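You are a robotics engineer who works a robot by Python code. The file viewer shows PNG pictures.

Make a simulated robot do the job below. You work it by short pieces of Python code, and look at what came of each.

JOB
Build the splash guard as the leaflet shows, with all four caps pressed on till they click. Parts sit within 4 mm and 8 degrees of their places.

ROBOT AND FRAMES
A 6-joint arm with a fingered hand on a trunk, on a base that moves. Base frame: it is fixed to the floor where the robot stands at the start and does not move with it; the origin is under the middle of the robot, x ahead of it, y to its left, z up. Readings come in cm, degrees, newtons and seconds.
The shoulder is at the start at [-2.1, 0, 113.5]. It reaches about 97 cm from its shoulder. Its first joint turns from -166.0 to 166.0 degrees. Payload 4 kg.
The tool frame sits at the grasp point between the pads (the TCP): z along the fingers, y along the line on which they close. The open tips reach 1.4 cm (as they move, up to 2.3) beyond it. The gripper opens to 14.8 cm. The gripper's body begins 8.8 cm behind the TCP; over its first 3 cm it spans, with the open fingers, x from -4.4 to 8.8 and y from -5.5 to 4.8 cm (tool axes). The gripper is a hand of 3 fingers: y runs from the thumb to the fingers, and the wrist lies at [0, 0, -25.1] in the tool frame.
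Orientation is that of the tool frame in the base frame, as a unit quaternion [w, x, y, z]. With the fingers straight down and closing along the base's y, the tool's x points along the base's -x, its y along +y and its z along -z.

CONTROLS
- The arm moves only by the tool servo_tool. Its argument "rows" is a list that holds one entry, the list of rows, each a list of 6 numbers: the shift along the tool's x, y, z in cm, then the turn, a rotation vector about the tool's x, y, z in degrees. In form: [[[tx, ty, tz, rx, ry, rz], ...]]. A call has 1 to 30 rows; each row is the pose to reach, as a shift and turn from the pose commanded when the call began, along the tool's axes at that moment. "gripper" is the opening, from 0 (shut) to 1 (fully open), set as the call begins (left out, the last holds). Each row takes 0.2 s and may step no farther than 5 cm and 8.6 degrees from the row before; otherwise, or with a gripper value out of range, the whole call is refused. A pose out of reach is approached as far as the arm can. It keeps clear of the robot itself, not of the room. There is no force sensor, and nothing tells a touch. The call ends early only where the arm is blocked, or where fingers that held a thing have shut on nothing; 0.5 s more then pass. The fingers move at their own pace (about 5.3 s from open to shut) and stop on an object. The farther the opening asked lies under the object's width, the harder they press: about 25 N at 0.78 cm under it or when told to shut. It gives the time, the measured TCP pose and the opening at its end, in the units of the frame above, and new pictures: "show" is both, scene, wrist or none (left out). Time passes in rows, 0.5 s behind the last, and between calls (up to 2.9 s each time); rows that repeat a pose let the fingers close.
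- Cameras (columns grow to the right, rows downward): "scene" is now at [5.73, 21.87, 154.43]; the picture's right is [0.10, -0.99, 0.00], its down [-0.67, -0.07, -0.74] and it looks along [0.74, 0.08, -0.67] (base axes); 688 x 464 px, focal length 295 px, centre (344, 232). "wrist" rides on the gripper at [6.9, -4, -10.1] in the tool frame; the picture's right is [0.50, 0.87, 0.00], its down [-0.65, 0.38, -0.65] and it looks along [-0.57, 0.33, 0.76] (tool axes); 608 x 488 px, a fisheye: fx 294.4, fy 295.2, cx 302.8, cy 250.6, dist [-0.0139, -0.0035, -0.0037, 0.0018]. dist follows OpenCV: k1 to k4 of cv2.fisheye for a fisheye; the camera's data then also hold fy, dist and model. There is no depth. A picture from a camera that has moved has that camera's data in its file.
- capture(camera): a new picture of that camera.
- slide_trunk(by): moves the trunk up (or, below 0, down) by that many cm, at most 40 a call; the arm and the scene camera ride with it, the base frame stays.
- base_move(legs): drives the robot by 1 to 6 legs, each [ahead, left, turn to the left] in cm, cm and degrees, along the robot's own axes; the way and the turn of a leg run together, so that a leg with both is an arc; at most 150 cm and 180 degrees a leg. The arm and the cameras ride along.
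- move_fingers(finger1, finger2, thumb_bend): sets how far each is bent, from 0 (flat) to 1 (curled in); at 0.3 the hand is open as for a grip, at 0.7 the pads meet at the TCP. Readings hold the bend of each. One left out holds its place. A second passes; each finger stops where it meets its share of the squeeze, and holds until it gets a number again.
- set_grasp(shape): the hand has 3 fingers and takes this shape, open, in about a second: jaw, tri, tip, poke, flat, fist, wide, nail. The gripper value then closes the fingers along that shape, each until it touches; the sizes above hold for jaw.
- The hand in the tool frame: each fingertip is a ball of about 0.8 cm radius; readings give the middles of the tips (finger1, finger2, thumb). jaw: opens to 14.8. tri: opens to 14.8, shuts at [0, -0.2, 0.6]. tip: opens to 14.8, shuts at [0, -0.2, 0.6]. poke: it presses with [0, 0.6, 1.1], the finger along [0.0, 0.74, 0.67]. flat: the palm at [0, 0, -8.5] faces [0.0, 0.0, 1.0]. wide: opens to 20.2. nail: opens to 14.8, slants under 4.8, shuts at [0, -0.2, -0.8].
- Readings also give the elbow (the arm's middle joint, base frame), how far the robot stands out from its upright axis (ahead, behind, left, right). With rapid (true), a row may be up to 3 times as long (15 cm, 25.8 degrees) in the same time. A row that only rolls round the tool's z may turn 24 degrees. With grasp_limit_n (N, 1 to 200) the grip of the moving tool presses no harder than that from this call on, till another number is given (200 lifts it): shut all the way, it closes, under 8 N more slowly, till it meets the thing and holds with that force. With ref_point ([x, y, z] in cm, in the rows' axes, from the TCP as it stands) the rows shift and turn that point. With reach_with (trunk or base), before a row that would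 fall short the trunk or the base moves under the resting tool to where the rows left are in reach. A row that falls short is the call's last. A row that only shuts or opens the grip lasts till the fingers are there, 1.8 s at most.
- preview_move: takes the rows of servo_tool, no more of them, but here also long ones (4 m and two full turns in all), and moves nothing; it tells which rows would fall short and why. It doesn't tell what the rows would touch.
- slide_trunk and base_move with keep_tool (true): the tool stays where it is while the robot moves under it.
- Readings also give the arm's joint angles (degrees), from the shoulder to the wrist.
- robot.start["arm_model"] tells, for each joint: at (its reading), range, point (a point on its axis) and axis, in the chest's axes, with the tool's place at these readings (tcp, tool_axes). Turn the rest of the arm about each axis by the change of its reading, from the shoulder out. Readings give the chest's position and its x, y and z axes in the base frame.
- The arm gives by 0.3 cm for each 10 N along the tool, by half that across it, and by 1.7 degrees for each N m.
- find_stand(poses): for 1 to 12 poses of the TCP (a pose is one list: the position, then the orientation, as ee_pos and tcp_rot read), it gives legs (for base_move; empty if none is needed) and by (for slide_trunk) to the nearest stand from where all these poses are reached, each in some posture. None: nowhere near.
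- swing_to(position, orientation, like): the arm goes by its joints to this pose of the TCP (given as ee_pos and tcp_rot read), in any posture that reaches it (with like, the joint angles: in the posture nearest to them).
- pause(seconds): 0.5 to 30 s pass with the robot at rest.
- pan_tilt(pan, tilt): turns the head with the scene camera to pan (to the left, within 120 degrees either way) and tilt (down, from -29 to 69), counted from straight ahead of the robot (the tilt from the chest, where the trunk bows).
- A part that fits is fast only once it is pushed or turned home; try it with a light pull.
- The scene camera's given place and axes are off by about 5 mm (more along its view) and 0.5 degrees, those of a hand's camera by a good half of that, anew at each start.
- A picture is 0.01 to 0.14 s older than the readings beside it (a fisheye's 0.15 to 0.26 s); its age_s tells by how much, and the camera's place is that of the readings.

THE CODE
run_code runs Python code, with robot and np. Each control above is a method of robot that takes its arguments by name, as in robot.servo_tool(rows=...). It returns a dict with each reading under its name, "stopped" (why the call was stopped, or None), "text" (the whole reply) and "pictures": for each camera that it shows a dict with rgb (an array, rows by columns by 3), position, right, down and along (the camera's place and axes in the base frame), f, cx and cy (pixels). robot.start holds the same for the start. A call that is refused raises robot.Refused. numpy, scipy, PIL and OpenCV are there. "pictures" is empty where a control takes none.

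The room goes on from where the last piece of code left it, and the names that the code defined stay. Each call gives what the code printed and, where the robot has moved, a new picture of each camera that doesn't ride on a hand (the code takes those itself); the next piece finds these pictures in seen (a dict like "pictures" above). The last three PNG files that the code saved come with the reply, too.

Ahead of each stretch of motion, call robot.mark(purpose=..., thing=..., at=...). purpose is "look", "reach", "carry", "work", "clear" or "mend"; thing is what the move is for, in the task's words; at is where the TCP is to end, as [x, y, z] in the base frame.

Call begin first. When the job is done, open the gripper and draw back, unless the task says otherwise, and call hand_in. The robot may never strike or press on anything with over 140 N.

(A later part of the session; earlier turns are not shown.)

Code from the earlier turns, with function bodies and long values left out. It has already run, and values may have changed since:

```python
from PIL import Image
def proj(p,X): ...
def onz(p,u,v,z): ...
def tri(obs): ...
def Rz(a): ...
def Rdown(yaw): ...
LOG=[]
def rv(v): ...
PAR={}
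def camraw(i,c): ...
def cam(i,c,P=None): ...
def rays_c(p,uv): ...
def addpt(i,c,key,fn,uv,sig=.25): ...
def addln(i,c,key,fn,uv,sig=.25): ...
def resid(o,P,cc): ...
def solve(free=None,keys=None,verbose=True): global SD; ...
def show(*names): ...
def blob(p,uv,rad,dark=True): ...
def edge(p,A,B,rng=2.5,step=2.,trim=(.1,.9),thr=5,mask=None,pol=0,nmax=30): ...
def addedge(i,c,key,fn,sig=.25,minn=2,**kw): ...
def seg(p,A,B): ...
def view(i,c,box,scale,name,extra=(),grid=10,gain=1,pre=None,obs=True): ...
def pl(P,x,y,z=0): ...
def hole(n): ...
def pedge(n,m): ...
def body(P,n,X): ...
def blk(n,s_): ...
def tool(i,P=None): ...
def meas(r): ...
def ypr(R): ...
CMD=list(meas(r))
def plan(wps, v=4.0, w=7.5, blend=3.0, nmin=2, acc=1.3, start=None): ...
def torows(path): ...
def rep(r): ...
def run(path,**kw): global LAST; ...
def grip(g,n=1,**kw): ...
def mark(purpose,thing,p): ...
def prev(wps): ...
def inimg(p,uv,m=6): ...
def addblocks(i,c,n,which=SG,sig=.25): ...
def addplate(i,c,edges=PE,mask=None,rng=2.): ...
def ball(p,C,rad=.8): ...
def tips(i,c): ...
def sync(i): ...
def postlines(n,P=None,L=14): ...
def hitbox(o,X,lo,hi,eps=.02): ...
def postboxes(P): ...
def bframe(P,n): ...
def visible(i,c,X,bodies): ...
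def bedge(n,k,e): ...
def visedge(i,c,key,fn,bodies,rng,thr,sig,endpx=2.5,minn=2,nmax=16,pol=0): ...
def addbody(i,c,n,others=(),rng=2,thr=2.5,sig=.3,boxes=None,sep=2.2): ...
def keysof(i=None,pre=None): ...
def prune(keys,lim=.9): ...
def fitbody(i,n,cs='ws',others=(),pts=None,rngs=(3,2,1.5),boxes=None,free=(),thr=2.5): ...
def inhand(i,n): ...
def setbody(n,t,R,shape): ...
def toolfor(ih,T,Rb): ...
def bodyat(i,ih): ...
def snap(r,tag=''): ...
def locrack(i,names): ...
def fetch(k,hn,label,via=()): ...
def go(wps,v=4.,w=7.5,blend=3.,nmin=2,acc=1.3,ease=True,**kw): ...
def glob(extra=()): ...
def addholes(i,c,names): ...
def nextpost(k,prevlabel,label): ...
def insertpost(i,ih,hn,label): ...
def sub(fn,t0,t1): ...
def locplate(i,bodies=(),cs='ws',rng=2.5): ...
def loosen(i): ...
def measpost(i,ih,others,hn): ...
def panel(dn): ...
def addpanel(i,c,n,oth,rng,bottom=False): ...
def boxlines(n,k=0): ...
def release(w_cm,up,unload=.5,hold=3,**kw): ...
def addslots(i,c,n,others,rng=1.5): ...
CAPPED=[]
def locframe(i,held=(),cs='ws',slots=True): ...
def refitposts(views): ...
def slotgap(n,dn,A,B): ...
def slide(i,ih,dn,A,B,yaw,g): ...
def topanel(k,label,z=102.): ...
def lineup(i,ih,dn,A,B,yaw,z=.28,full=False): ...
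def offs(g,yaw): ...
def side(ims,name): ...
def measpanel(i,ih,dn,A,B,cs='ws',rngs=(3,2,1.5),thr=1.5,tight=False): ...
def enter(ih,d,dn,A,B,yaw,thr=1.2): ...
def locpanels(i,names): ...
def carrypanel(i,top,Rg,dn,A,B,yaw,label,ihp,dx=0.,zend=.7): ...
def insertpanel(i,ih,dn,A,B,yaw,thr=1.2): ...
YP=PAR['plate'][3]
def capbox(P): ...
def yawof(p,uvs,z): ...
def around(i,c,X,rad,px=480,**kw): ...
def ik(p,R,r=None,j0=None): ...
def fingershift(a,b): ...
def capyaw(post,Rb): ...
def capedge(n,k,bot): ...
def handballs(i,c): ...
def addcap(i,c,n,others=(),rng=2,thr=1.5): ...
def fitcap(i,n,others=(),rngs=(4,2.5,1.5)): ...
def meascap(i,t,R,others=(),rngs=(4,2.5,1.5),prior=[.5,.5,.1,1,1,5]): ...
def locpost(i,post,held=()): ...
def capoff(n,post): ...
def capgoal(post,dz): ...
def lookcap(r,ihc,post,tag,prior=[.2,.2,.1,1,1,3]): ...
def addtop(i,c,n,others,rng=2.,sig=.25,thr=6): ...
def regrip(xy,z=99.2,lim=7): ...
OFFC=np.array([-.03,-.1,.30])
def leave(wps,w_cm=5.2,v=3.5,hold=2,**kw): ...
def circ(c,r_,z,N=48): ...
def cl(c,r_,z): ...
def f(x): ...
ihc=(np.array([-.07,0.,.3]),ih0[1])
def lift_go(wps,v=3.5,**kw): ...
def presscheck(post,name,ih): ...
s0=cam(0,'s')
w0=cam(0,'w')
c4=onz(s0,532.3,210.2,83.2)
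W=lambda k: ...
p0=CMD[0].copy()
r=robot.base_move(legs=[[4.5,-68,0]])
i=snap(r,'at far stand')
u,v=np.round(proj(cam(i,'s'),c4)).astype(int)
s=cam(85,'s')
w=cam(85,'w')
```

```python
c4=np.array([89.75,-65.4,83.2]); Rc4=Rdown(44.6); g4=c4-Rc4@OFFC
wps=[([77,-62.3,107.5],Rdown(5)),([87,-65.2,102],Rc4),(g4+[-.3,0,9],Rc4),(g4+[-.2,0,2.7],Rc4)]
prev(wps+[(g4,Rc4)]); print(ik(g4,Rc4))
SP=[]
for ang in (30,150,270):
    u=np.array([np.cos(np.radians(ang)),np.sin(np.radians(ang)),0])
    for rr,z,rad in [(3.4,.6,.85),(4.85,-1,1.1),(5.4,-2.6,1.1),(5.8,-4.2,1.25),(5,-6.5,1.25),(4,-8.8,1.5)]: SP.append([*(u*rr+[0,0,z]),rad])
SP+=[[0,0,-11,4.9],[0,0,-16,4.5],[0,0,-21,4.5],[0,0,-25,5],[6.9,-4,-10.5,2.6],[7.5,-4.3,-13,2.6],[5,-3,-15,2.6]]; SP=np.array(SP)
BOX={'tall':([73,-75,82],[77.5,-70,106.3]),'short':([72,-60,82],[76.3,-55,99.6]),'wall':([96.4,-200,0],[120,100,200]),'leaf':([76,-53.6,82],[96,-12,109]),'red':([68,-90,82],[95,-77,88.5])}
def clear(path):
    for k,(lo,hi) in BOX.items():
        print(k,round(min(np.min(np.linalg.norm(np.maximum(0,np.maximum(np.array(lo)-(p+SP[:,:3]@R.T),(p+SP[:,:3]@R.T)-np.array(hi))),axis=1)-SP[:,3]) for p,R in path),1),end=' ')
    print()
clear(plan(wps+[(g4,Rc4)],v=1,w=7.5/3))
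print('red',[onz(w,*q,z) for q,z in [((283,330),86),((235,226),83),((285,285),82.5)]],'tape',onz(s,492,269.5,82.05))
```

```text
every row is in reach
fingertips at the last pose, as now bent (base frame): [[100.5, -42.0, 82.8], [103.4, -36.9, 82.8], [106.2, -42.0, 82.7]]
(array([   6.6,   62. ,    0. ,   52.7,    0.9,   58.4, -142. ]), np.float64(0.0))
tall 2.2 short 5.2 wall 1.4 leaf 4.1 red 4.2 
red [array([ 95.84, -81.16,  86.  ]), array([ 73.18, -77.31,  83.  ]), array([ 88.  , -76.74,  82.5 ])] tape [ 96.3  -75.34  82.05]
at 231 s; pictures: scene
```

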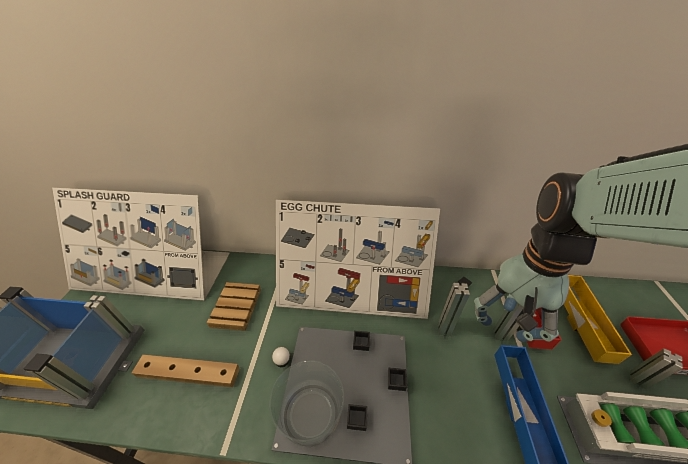

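```python
wps=[([78,-62.3,109],Rdown(5)),([87.5,-65.1,102],Rc4),(g4+[-.4,0,9],Rc4),(g4+[-.2,0,2.7],Rc4)]
clear(plan(wps+[(g4,Rc4)],v=1,w=7.5/3)); prev(wps)
mark('reach','fourth cap',g4)
r=go(wps,v=2.6,w=8.)
i=snap(r,'hover c4'); loosen(i)
setbody('tmp',c4,Rz(44.6),capbox)
view(i,'w',(200,110,400,310),4.5,'a.png',gain=1.3,extra=boxlines('tmp'))
Image.fromarray(LOG[i]['w']['rgb']).resize((1216,976)).save('b.png')
n,ih=meascap(i,c4,Rz(44.6),rngs=(10,6,3,2,1.5),prior=[.5,.5,.15,.05,.05,3])
```

```text
tall 3.3 short 6.1 wall 1.4 leaf 4.2 red 4.2 
every row is in reach
fingertips at the last pose, as now bent (base frame): [[100.3, -42.0, 85.5], [103.2, -37.0, 85.5], [106.0, -42.0, 85.4]]
t 236.0 stop None | tcp [ 89.34 -65.37  86.  ] rot [-0.39  0.13 44.69] | cmd-meas [0.12 0.02 0.2 ] | w 5.19 bend [0.57, 0.56, 0.56] tips [[2.86, 1.59, 0.53], [-2.87, 1.71, 0.44], [0.08, -3.27, 0.58]] | j [6.6, 59.1, 0.0, 54.2, 0.6, 59.8, -141.9]
snap 86 hover c4
pruned 0 edges 6
rms px 0.388 median 0.236 n 88
c86v [ 89.85 -65.1   83.23   0.01  -0.02  44.37] +- [0.01 0.02 0.03 0.05 0.05 0.24]
cap in hand [-0.45 -0.16  2.87] [ 0.06 -0.37 -0.2 ]
at 236 s; pictures: scene, a.png, b.png
```

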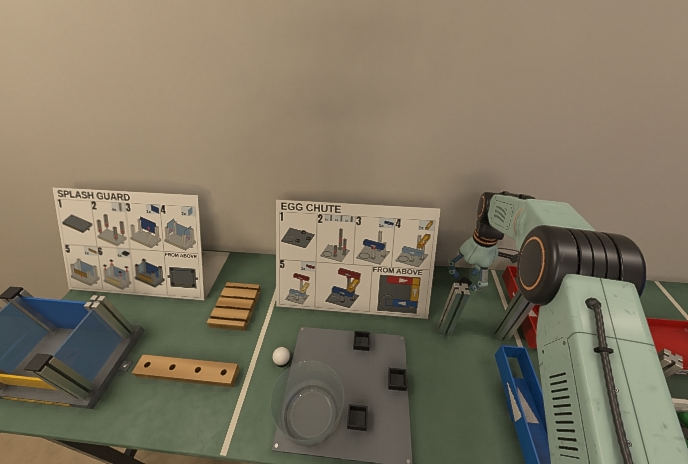

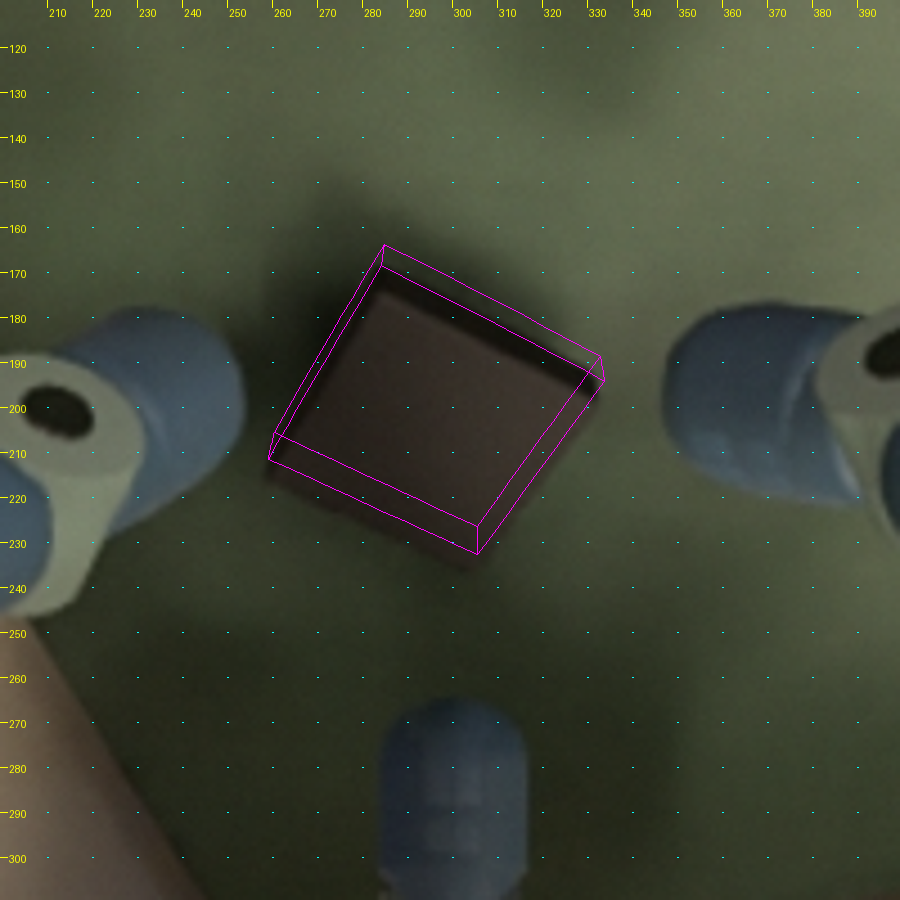

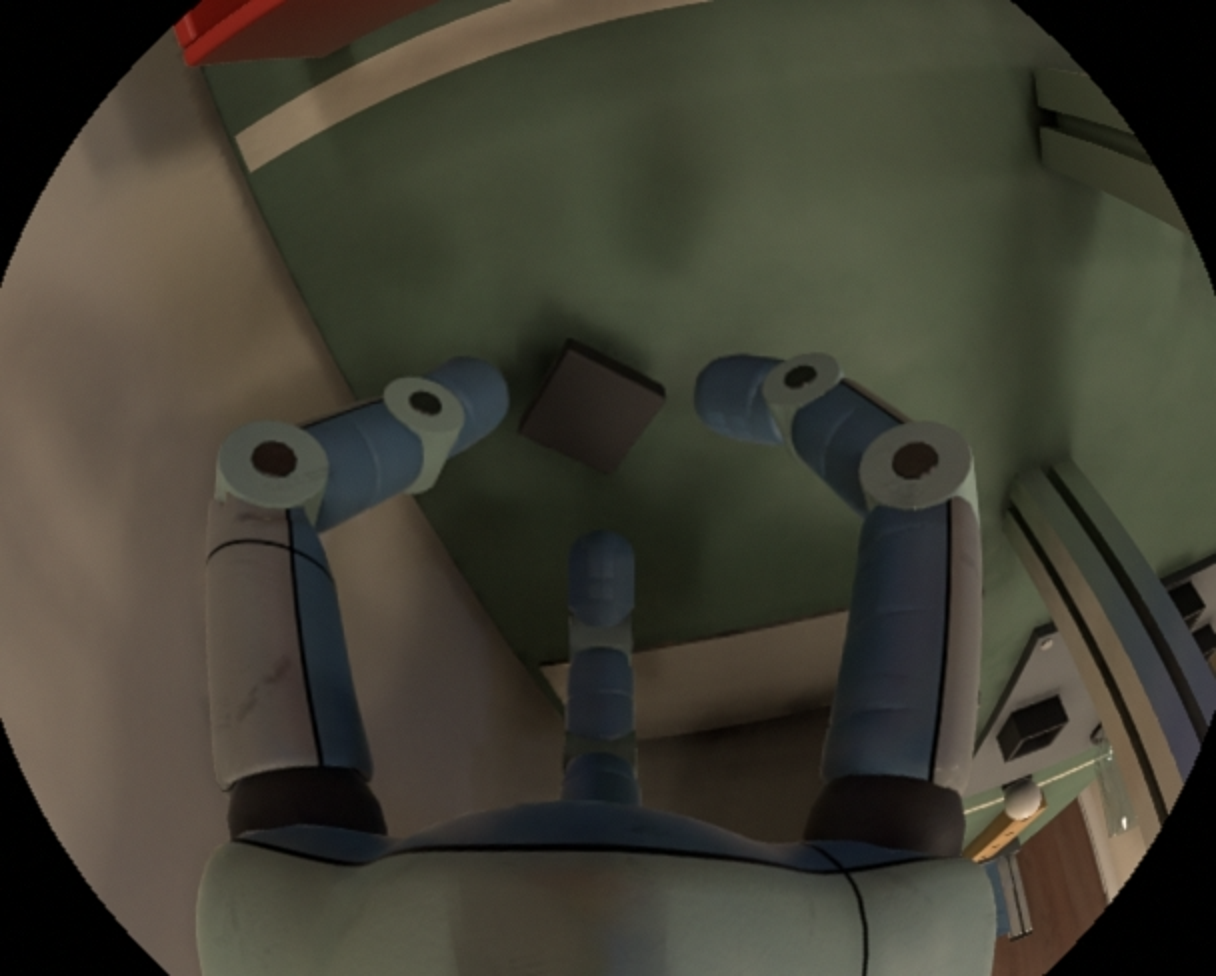

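```python
print('wall',[onz(cam(i,'w'),*q,82.05) for q in [(126,87),(178,200),(245,310)]])
dv=CMD[1]@(ih[0]-np.array([-.05,-.08,.27])); print(dv)
p1=CMD[0]+dv
r=go([(p1+[0,0,1.3],None),(p1,None)],v=.7,blend=.5)
i=snap(r,'at c4'); loosen(i)
n,ih=meascap(i,PAR[n][:3],Rz(44.4),rngs=(6,3,2,1.5),prior=[.5,.5,.15,.05,.05,2])
if np.linalg.norm(ih[0][:2])<.4:
    r=go([(CMD[0]+[0,0,np.clip(.3-ih[0][2],-.15,.03)],None)],nmin=4,ease=False,gripper=0,grasp_limit_n=9)
    i=snap(r,'c4 gripped'); loosen(i)
    n,ih=meascap(i,*bodyat(i,ihc),rngs=(6,3,2,1.5),prior=[.5,.5,.15,1,1,5])
view(i,'w',(230,150,380,290),6,'a.png',gain=1.6)
Image.fromarray(LOG[i]['w']['rgb']).resize((1216,976)).save('b.png')
```

```text
wall [array([ 96.51, -74.58,  82.05]), array([ 96.74, -67.02,  82.05]), array([ 96.75, -56.27,  82.05])]
[ 0.34  0.23 -2.6 ]
t 237.7 stop None | tcp [ 89.76 -65.16  83.41] rot [-0.28  0.16 44.69] | cmd-meas [0.03 0.04 0.19] | w 5.07 bend [0.57, 0.56, 0.56] tips [[2.95, 1.55, 0.54], [-2.89, 1.73, 0.56], [0.08, -3.27, 0.58]] | j [6.4, 62.2, 0.0, 52.2, 0.6, 58.7, -141.7]
snap 87 at c4
pruned 0 edges 6
rms px 0.303 median 0.244 n 66
c87v [ 89.86 -65.17  83.26  -0.    -0.02  44.48] +- [0.01 0.01 0.02 0.05 0.05 0.19]
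cap in hand [-0.04 -0.04  0.23] [ 0.25 -0.4  -0.17]
t 240.3 stop None | tcp [ 89.75 -65.17  83.4 ] rot [-0.28  0.16 44.69] | cmd-meas [0.04 0.04 0.23] | w 3.07 bend [0.62, 0.61, 0.62] tips [[1.91, 1.04, 0.66], [-2.08, 1.23, 0.57], [0.02, -2.04, 0.48]] | j [6.4, 62.2, 0.0, 52.2, 0.6, 58.7, -141.7]
snap 88 c4 gripped
pruned 1 edges 4
rms px 0.117 median 0.069 n 33
c88v [ 89.95 -65.12  83.21  -0.08  -0.62  44.8 ] +- [0.01 0.04 0.06 0.58 0.78 0.31]
cap in hand [-0.16 -0.07  0.28] [-0.24 -0.76  0.16]
at 240 s; pictures: scene, a.png, b.png
```

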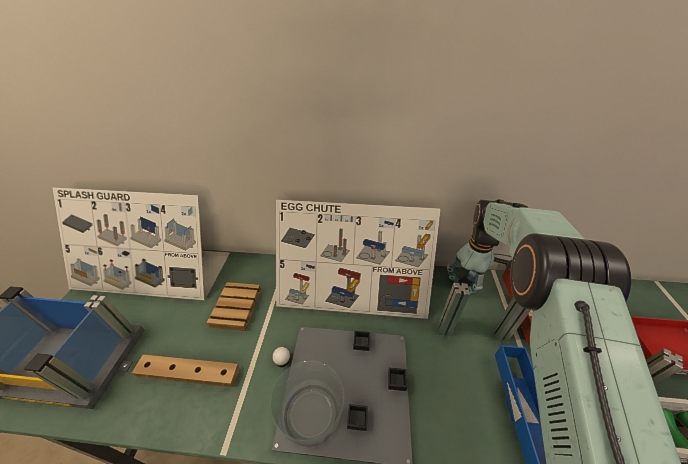

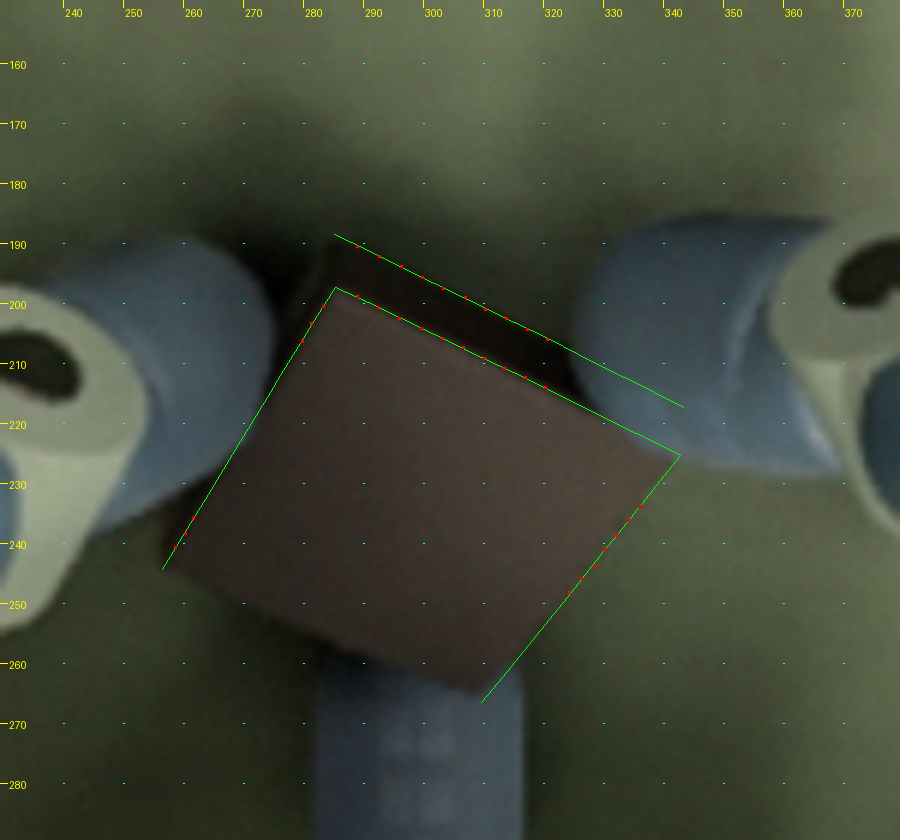

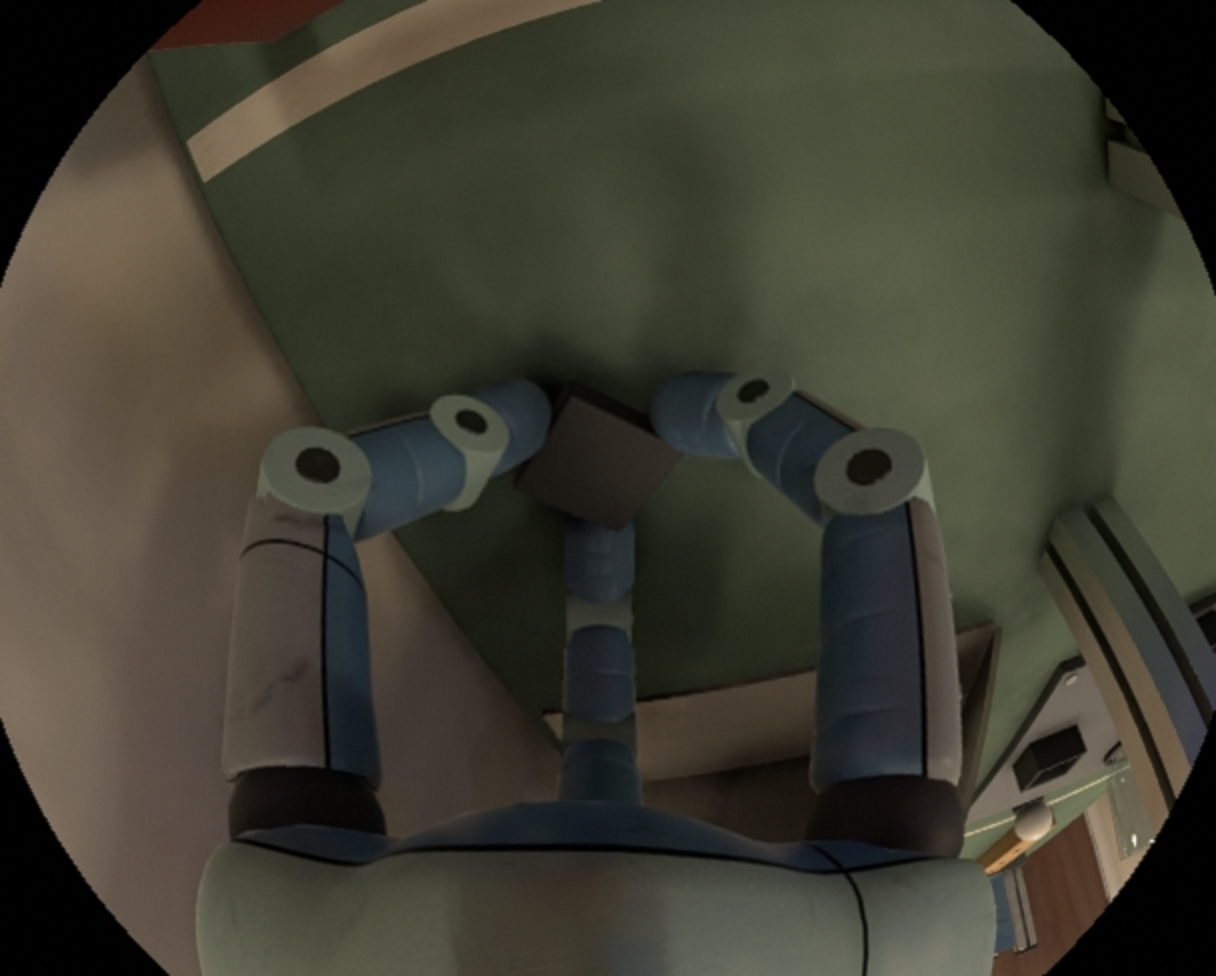

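```python
ih4=ih
Rt=Rdown(0.4)
wps=[(CMD[0]+[-.4,0,9],CMD[1]),([87.5,-65.0,102],CMD[1]),([78,-61.5,109],Rdown(25)),([65.5,-30,105.5],Rt)]
BOX['leaf']=([85,-53.6,82],[96,-12,109]); clear(plan(wps,v=1,w=2.5)); prev(wps)
mark('carry','fourth cap',capgoal('BR',.4))
r=go(wps,v=3.2,w=8.)
i=snap(r,'c4 out'); loosen(i)
n,ih=meascap(i,*bodyat(i,ih4),rngs=(6,3,2,1.5),prior=[.5,.5,.15,1,1,5])
if r['grip_width']>2.5 and not r['stopped']:
    r=robot.base_move(legs=[[-2.8,54.2,0]]); LAST=r; CMD[0],CMD[1]=meas(r); rep(r); print(r['robot x, y, heading'])
    i=snap(r,'back at guard'); loosen(i)
view(i,'w',(180,80,420,320),4,'a.png',gain=1.3,extra=postlines('BR'))
Image.fromarray(LOG[i]['w']['rgb']).resize((1216,976)).save('b.png')
Image.fromarray(LOG[i-1]['w']['rgb']).resize((1216,976)).save('c.png')
```

```text
tall 4.1 short 6.2 wall 1.3 leaf 3.1 red 4.9 
every row is in reach
fingertips at the last pose, as now bent (base frame): [[68.8, -11.7, 104.7], [72.7, -10.6, 104.7], [71.5, -14.3, 104.8]]
t 245.3 stop None | tcp [ 65.54 -30.01 105.26] rot [-0.33  0.16  0.6 ] | cmd-meas [-0.04  0.01  0.24] | w 2.94 bend [0.62, 0.61, 0.62] tips [[1.91, 1.04, 0.66], [-2.08, 1.23, 0.57], [0.02, -2.04, 0.48]] | j [-34.1, 20.0, 0.0, 96.4, -4.8, 58.2, -54.6]
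snap 89 c4 out
pruned 0 edges 6
rms px 0.143 median 0.101 n 51
c89v [ 65.7  -29.96 104.94   0.02  -1.06   0.69] +- [0.02 0.01 0.03 0.47 0.38 0.24]
cap in hand [-0.21 -0.    0.36] [ 0.39 -1.42 -0.05]
t 250.5 stop None | tcp [ 63.34  24.82 105.37] rot [-0.31  0.27  0.49] | cmd-meas [0. 0. 0.] | w 3.04 bend [0.62, 0.61, 0.62] tips [[2.02, 1.2, 0.72], [-2.08, 1.35, 0.62], [0.02, -2.04, 0.48]] | j [-34.1, 19.9, 0.0, 96.4, -4.8, 58.2, -54.7]
[21.93, 3.35, 14.2]
snap 90 back at guard
at 251 s; pictures: scene, a.png, b.png, c.png
```

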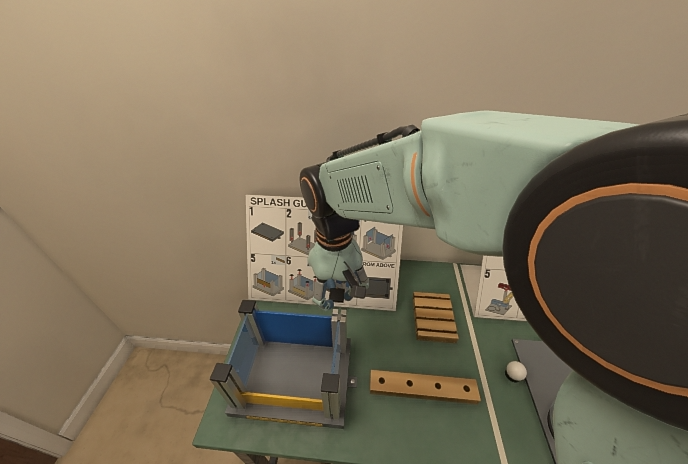

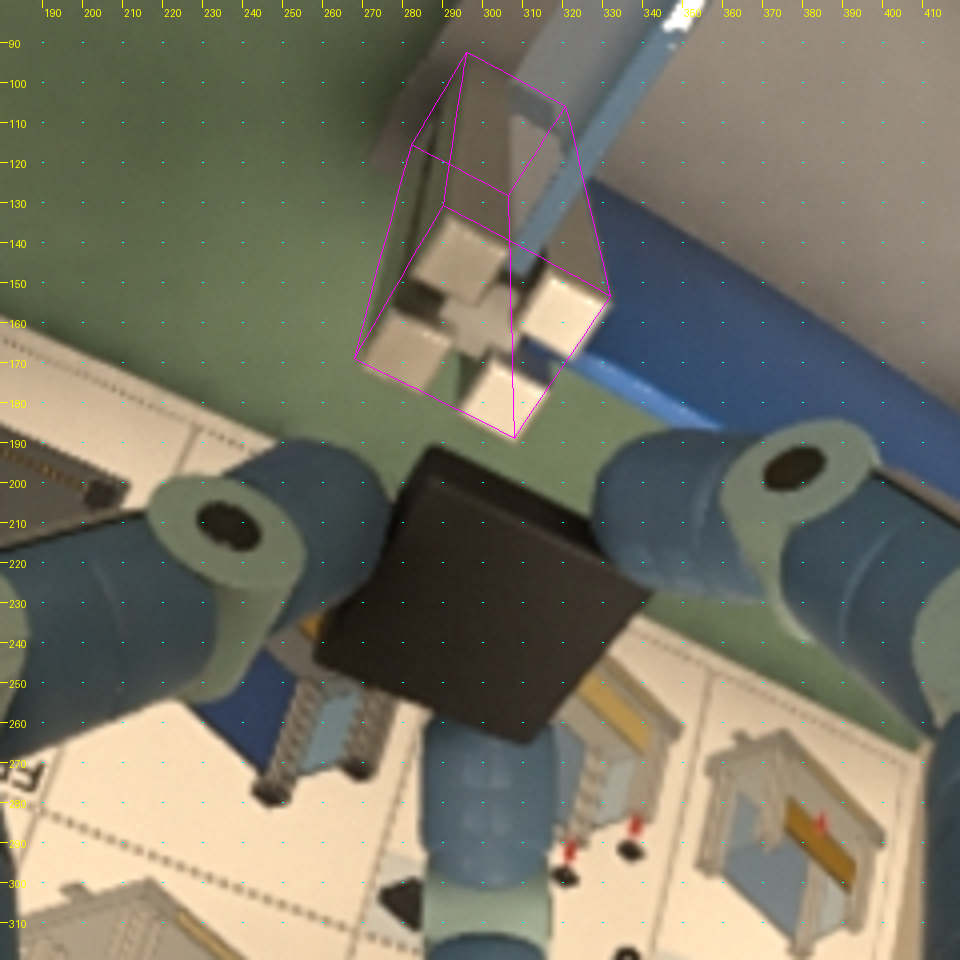

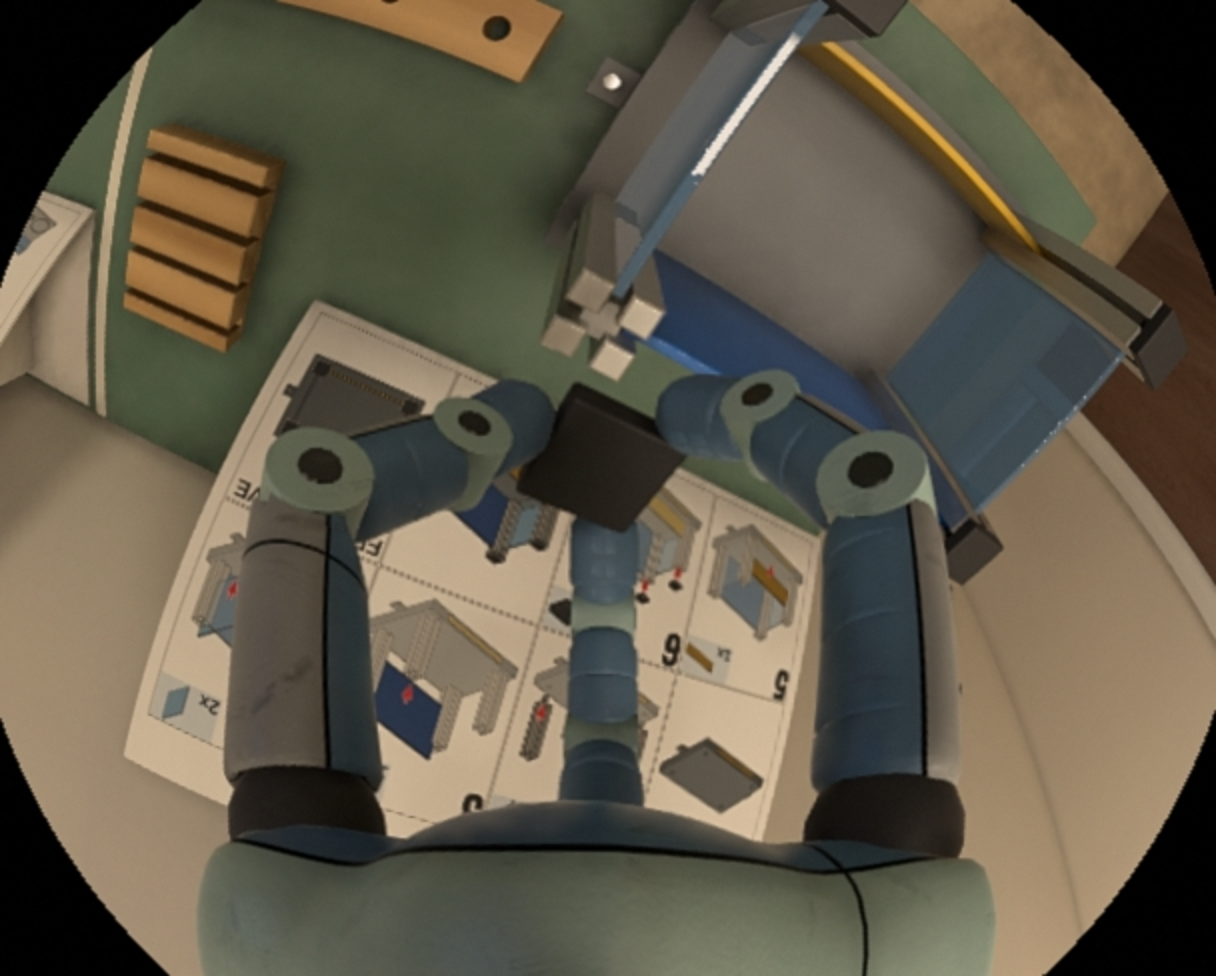

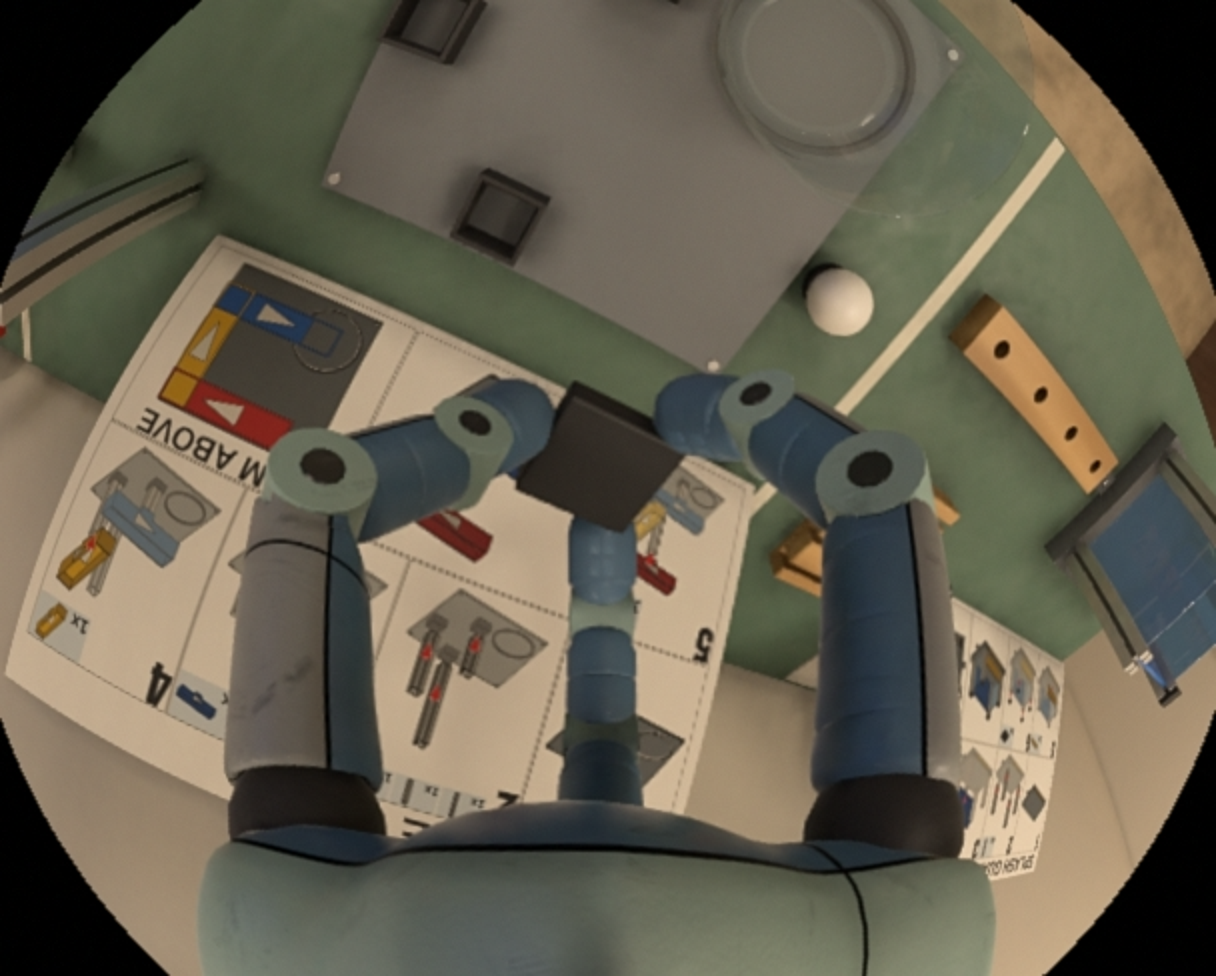

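```python
i,n,ih,d,y=lookcap(r,ih,'BR','cap over BR',prior=[.3,.3,.1,1,1,3])
sync(i)
p1=CMD[0]-Rz(YP)@d+[0,0,1.0]
mark('carry','fourth cap',p1-[0,0,.9])
r=go([(p1+[0,0,2],rv([0,.4,-y])@CMD[1]),(p1,None)],v=1.3,blend=1)
i,n,ih,d,y=lookcap(r,ih,'BR','cap at BR',prior=[.3,.3,.15,1,1,3])
```

```text
snap 91 cap over BR
pruned 1 of 34
rms px 0.416 median 0.223 n 257
vw91 [-0.09 -0.05 -0.07 -0.15  0.1  -0.12] +- [0.03 0.02 0.02 0.05 0.06 0.04]
pruned 0 edges 6
rms px 0.155 median 0.103 n 56
c91v [ 63.54  24.7  104.82  -1.22  -1.08   0.47] +- [0.02 0.01 0.03 0.43 0.37 0.25]
cap in hand [-0.21  0.04  0.35] [-0.73 -1.45  0.17]
cap underside - post top [0.59 0.43 5.98] tilt [-1.22 -1.08] yaw -0.04
tool [ 63.33  24.66 105.17] cmd [ 63.34  24.82 105.37]
t 251.9 stop None | tcp [ 62.81  24.14 100.35] rot [-0.26  0.73  0.49] | cmd-meas [-0.07  0.09 -0.16] | w 2.94 bend [0.62, 0.61, 0.62] tips [[2.02, 1.2, 0.72], [-2.08, 1.35, 0.62], [0.03, -2.13, 0.53]] | j [-33.4, 23.0, 0.0, 100.7, -4.8, 51.3, -54.8]
snap 92 cap at BR
pruned 1 of 21
rms px 0.396 median 0.238 n 180
vw92 [-0.14 -0.04 -0.04 -0.09  0.01 -0.04] +- [0.03 0.02 0.03 0.05 0.06 0.04]
pruned 0 edges 6
rms px 0.293 median 0.158 n 56
c92v [ 62.89  24.19 100.03  -1.27   0.2    0.48] +- [0.02 0.01 0.03 0.44 0.38 0.27]
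cap in hand [-0.16 -0.02  0.29] [-0.85 -0.64  0.13]
cap underside - post top [-0.07 -0.07  1.19] tilt [-1.27  0.2 ] yaw -0.03
tool [ 62.74  24.22 100.32] cmd [ 62.74  24.23 100.19]
at 252 s; pictures: scene, a.png
```

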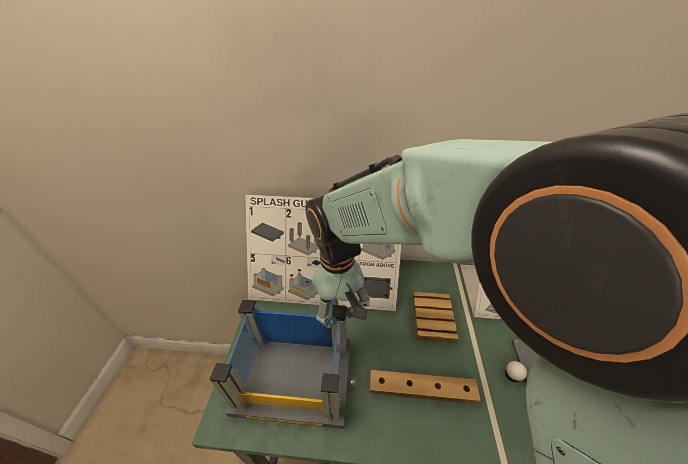

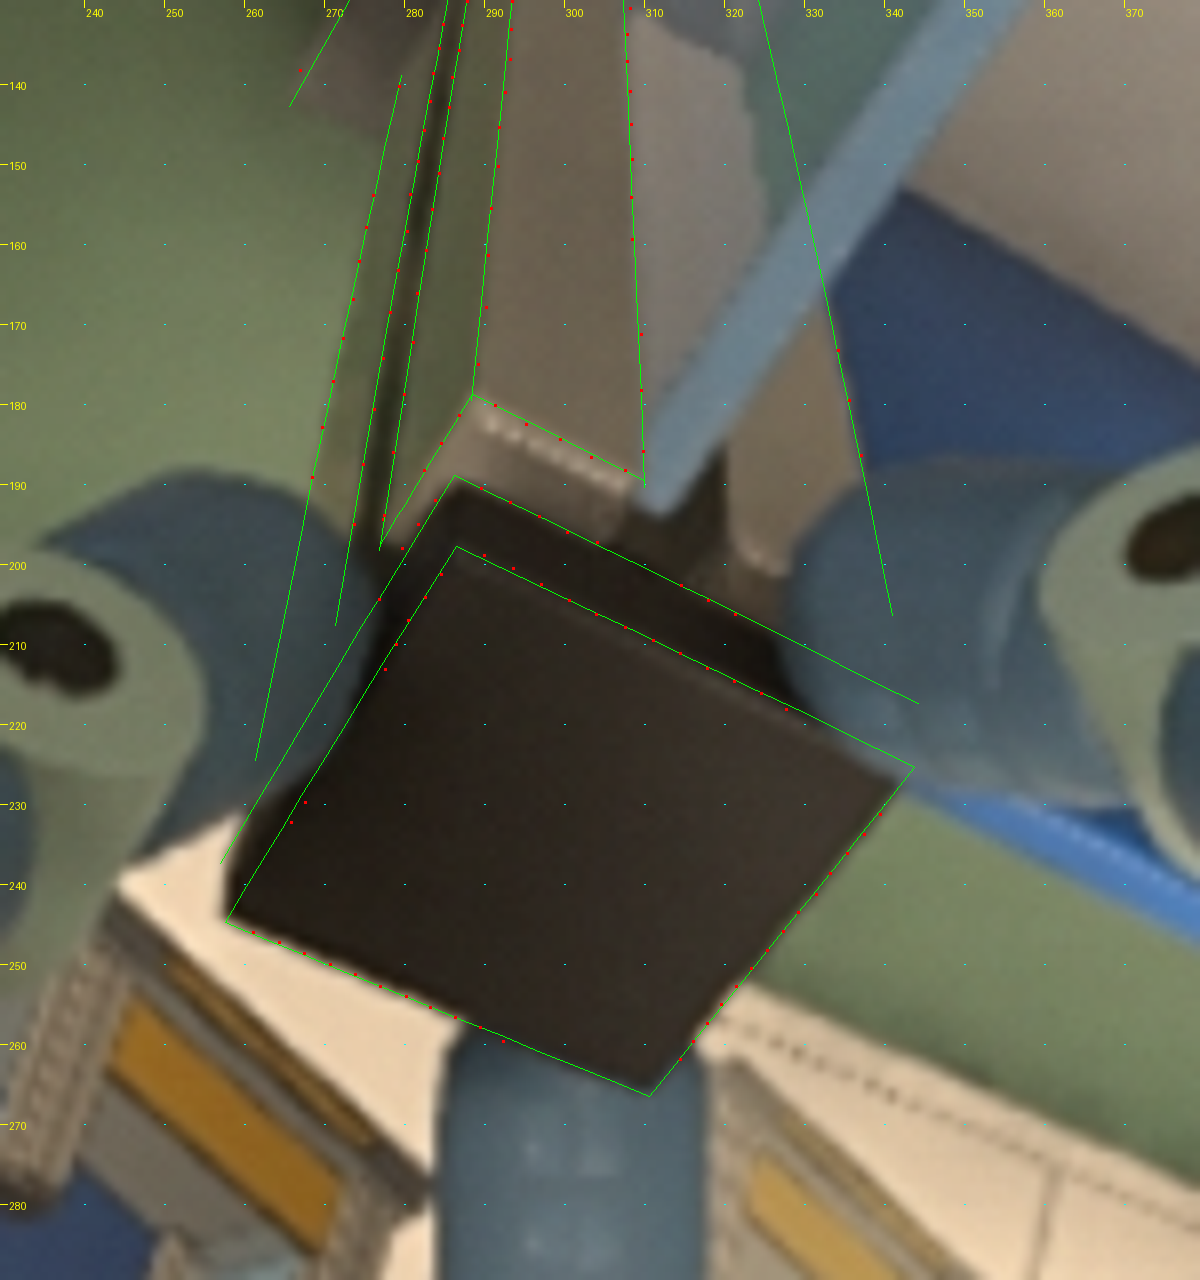

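```python
Rn=rv([.7,0,0])@CMD[1]
p1=CMD[0]+[.04,.06,0]
r=go([(p1+[0,0,-.2],Rn),(p1+[0,0,-.92],Rn)],v=.25,blend=.1)
i,n,ih,d,y=lookcap(r,ih,'BR','cap in BR',prior=[.2,.2,.1,1,1,3])
side([view(k,'w',(245,165,355,275),7,None,gain=1.6,obs=False) for k in (69,i)],'a.png')
```

```text
t 253.2 stop None | tcp [62.88 24.35 99.51] rot [0.2  0.67 0.49] | cmd-meas [-0.09 -0.06 -0.24] | w 2.94 bend [0.62, 0.61, 0.62] tips [[1.91, 1.15, 0.7], [-2.08, 1.35, 0.62], [0.03, -2.13, 0.53]] | j [-33.2, 23.7, 0.0, 101.3, -4.3, 49.8, -55.3]
snap 93 cap in BR
pruned 2 of 8
rms px 0.332 median 0.151 n 57
vw93 [-0.47  0.04 -0.1  -0.07  0.37  0.07] +- [0.04 0.03 0.04 0.08 0.08 0.06]
pruned 0 edges 6
rms px 0.207 median 0.12 n 57
c93v [62.52 24.31 98.95 -0.2   0.36  0.61] +- [0.02 0.01 0.03 0.44 0.35 0.22]
cap in hand [-0.21  0.    0.35] [-0.22 -0.78  0.05]
cap underside - post top [-0.45  0.06  0.11] tilt [-0.2   0.36] yaw 0.09
tool [62.32 24.3  99.3 ] cmd [62.78 24.29 99.27]
at 253 s; pictures: scene, a.png
```

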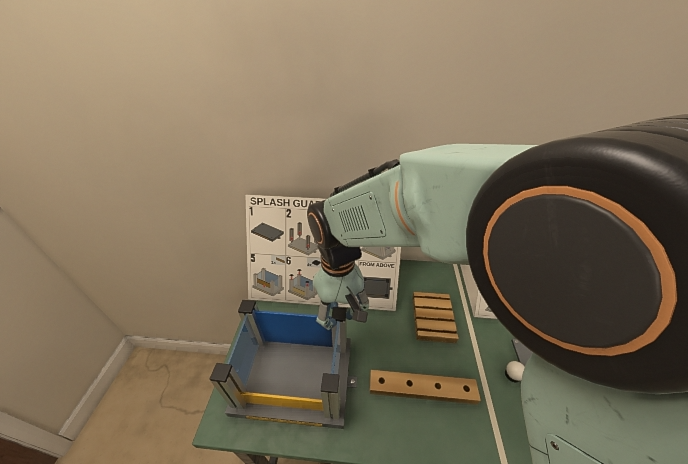

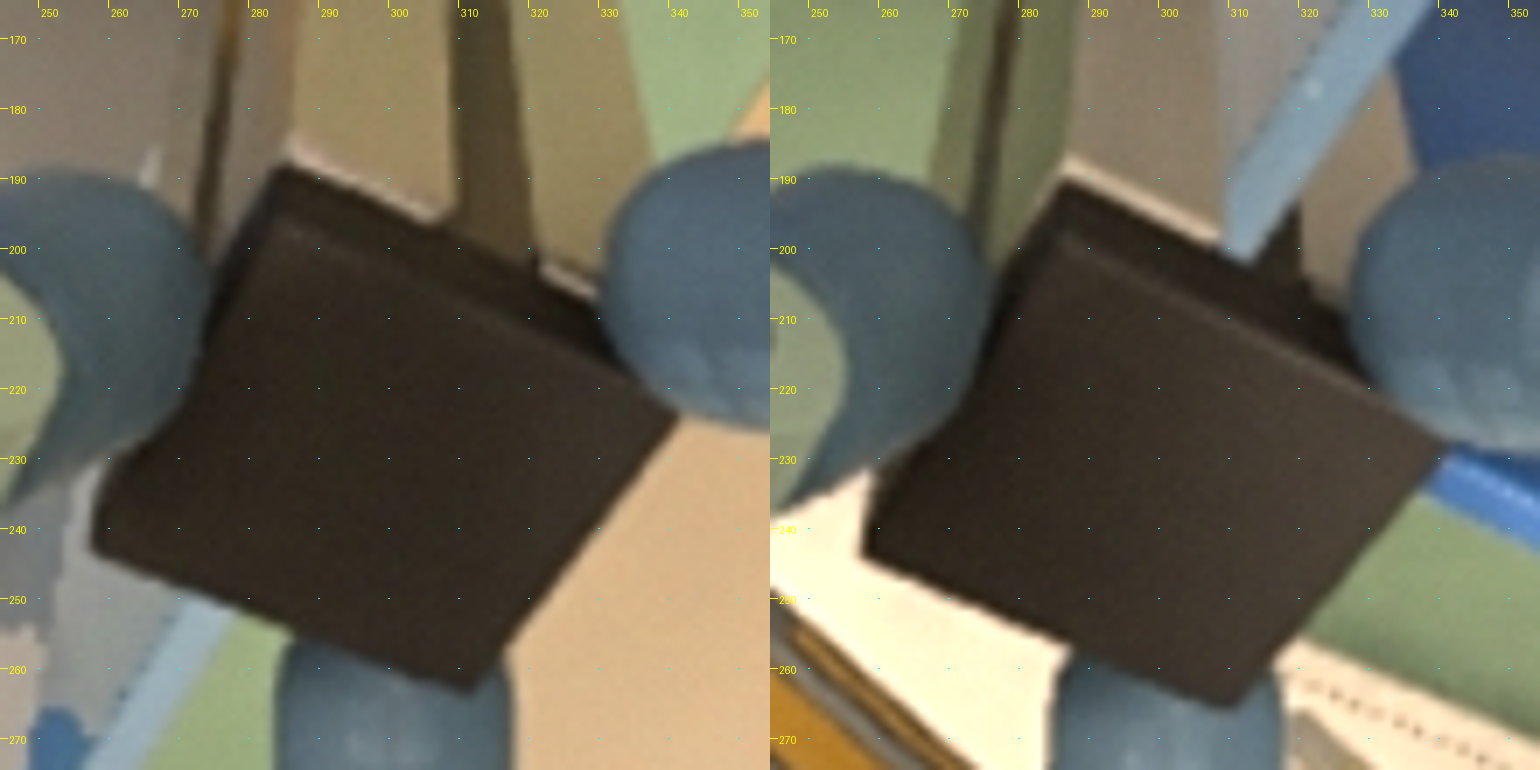

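```python
zc=CMD[0][2]; p0=CMD[0].copy()+[-.02,0,0]
mark('work','cap on back-right post',CMD[0]+[0,0,-.3])
r=run([(p0+[0,0,dz],CMD[1]) for dz in (-.05,-.15,-.4,-.7,-1.0,-1.3,-1.4)],gripper=0,grasp_limit_n=32)
ia=snap(r,'cap pressed BR')
r=run([(p0+[0,0,dz],CMD[1]) for dz in (-.65,-.2)],gripper=0,grasp_limit_n=12)
ib=snap(r,'unloaded BR')
r=run([(p0+[0,0,dz],CMD[1]) for dz in (-.15,-.05,.2,.48,.5)],gripper=0,grasp_limit_n=2.2)
i=snap(r,'cap pulled BR')
side([view(k,'w',(245,165,355,275),5,None,gain=1.6,obs=False) for k in (ia,ib,i)],'a.png')
```

```text
t 255.0 stop None | tcp [62.81 24.33 98.94] rot [0.61 0.27 0.37] | cmd-meas [-0.05 -0.05 -1.07] | w 3.1 bend [0.64, 0.63, 0.63] tips [[1.91, 0.93, 0.43], [-2.06, 1.1, 0.39], [-0.02, -1.76, 0.4]] | j [-33.1, 24.0, 0.0, 101.7, -4.3, 48.4, -55.3]
snap 94 cap pressed BR
t 255.9 stop None | tcp [62.96 24.36 99.14] rot [0.43 0.64 0.37] | cmd-meas [-0.2  -0.07 -0.07] | w 3.09 bend [0.63, 0.62, 0.62] tips [[1.91, 0.97, 0.59], [-2.05, 1.01, 0.47], [-0.04, -1.9, 0.37]] | j [-33.2, 23.8, 0.0, 101.5, -4.3, 49.3, -55.3]
snap 95 unloaded BR
t 257.2 stop None | tcp [62.81 24.27 99.83] rot [0.31 0.65 0.49] | cmd-meas [-0.05  0.02 -0.06] | w 3.08 bend [0.62, 0.61, 0.62] tips [[1.95, 1.02, 0.65], [-2.2, 1.07, 0.59], [0.0, -2.11, 0.47]] | j [-33.2, 23.2, 0.0, 101.3, -4.3, 50.1, -55.3]
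snap 96 cap pulled BR
at 257 s; pictures: scene, a.png
```

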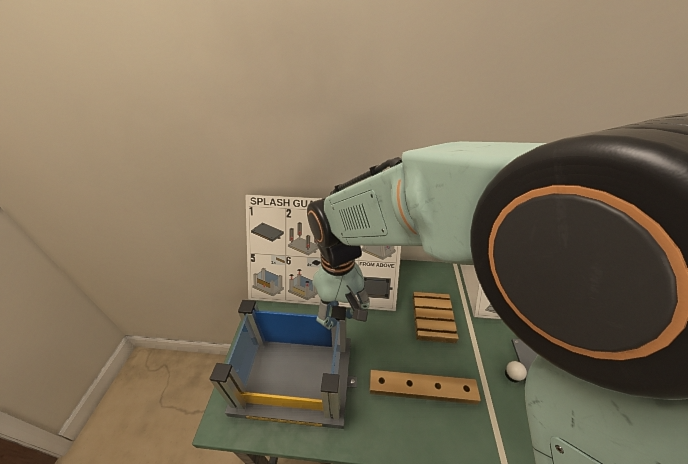

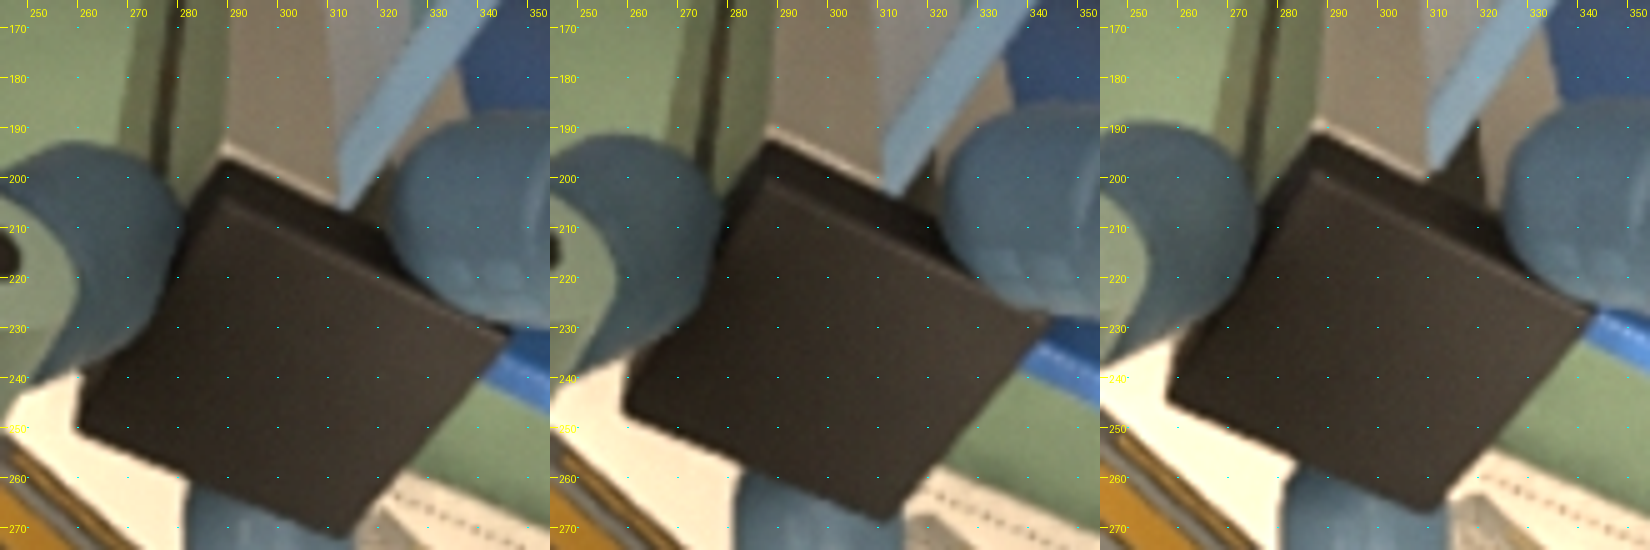

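```python
r=go([(CMD[0]+[0,0,-.08],None)],v=.1,nmin=3,gripper=0,grasp_limit_n=1)
ia=i; i=snap(r,'soft hold BR')
side([view(k,'w',(245,165,355,275),5,None,gain=1.6,obs=False) for k in (ib,ia,i)],'a.png')
```

```text
t 258.5 stop None | tcp [62.88 24.38 99.78] rot [0.31 0.65 0.49] | cmd-meas [-0.12 -0.09 -0.09] | w 3.13 bend [0.62, 0.6, 0.61] tips [[2.09, 1.07, 0.62], [-2.31, 1.23, 0.72], [-0.05, -2.11, 0.49]] | j [-33.2, 23.3, 0.0, 101.3, -4.3, 50.1, -55.3]
snap 97 soft hold BR
at 258 s; pictures: scene, a.png
```

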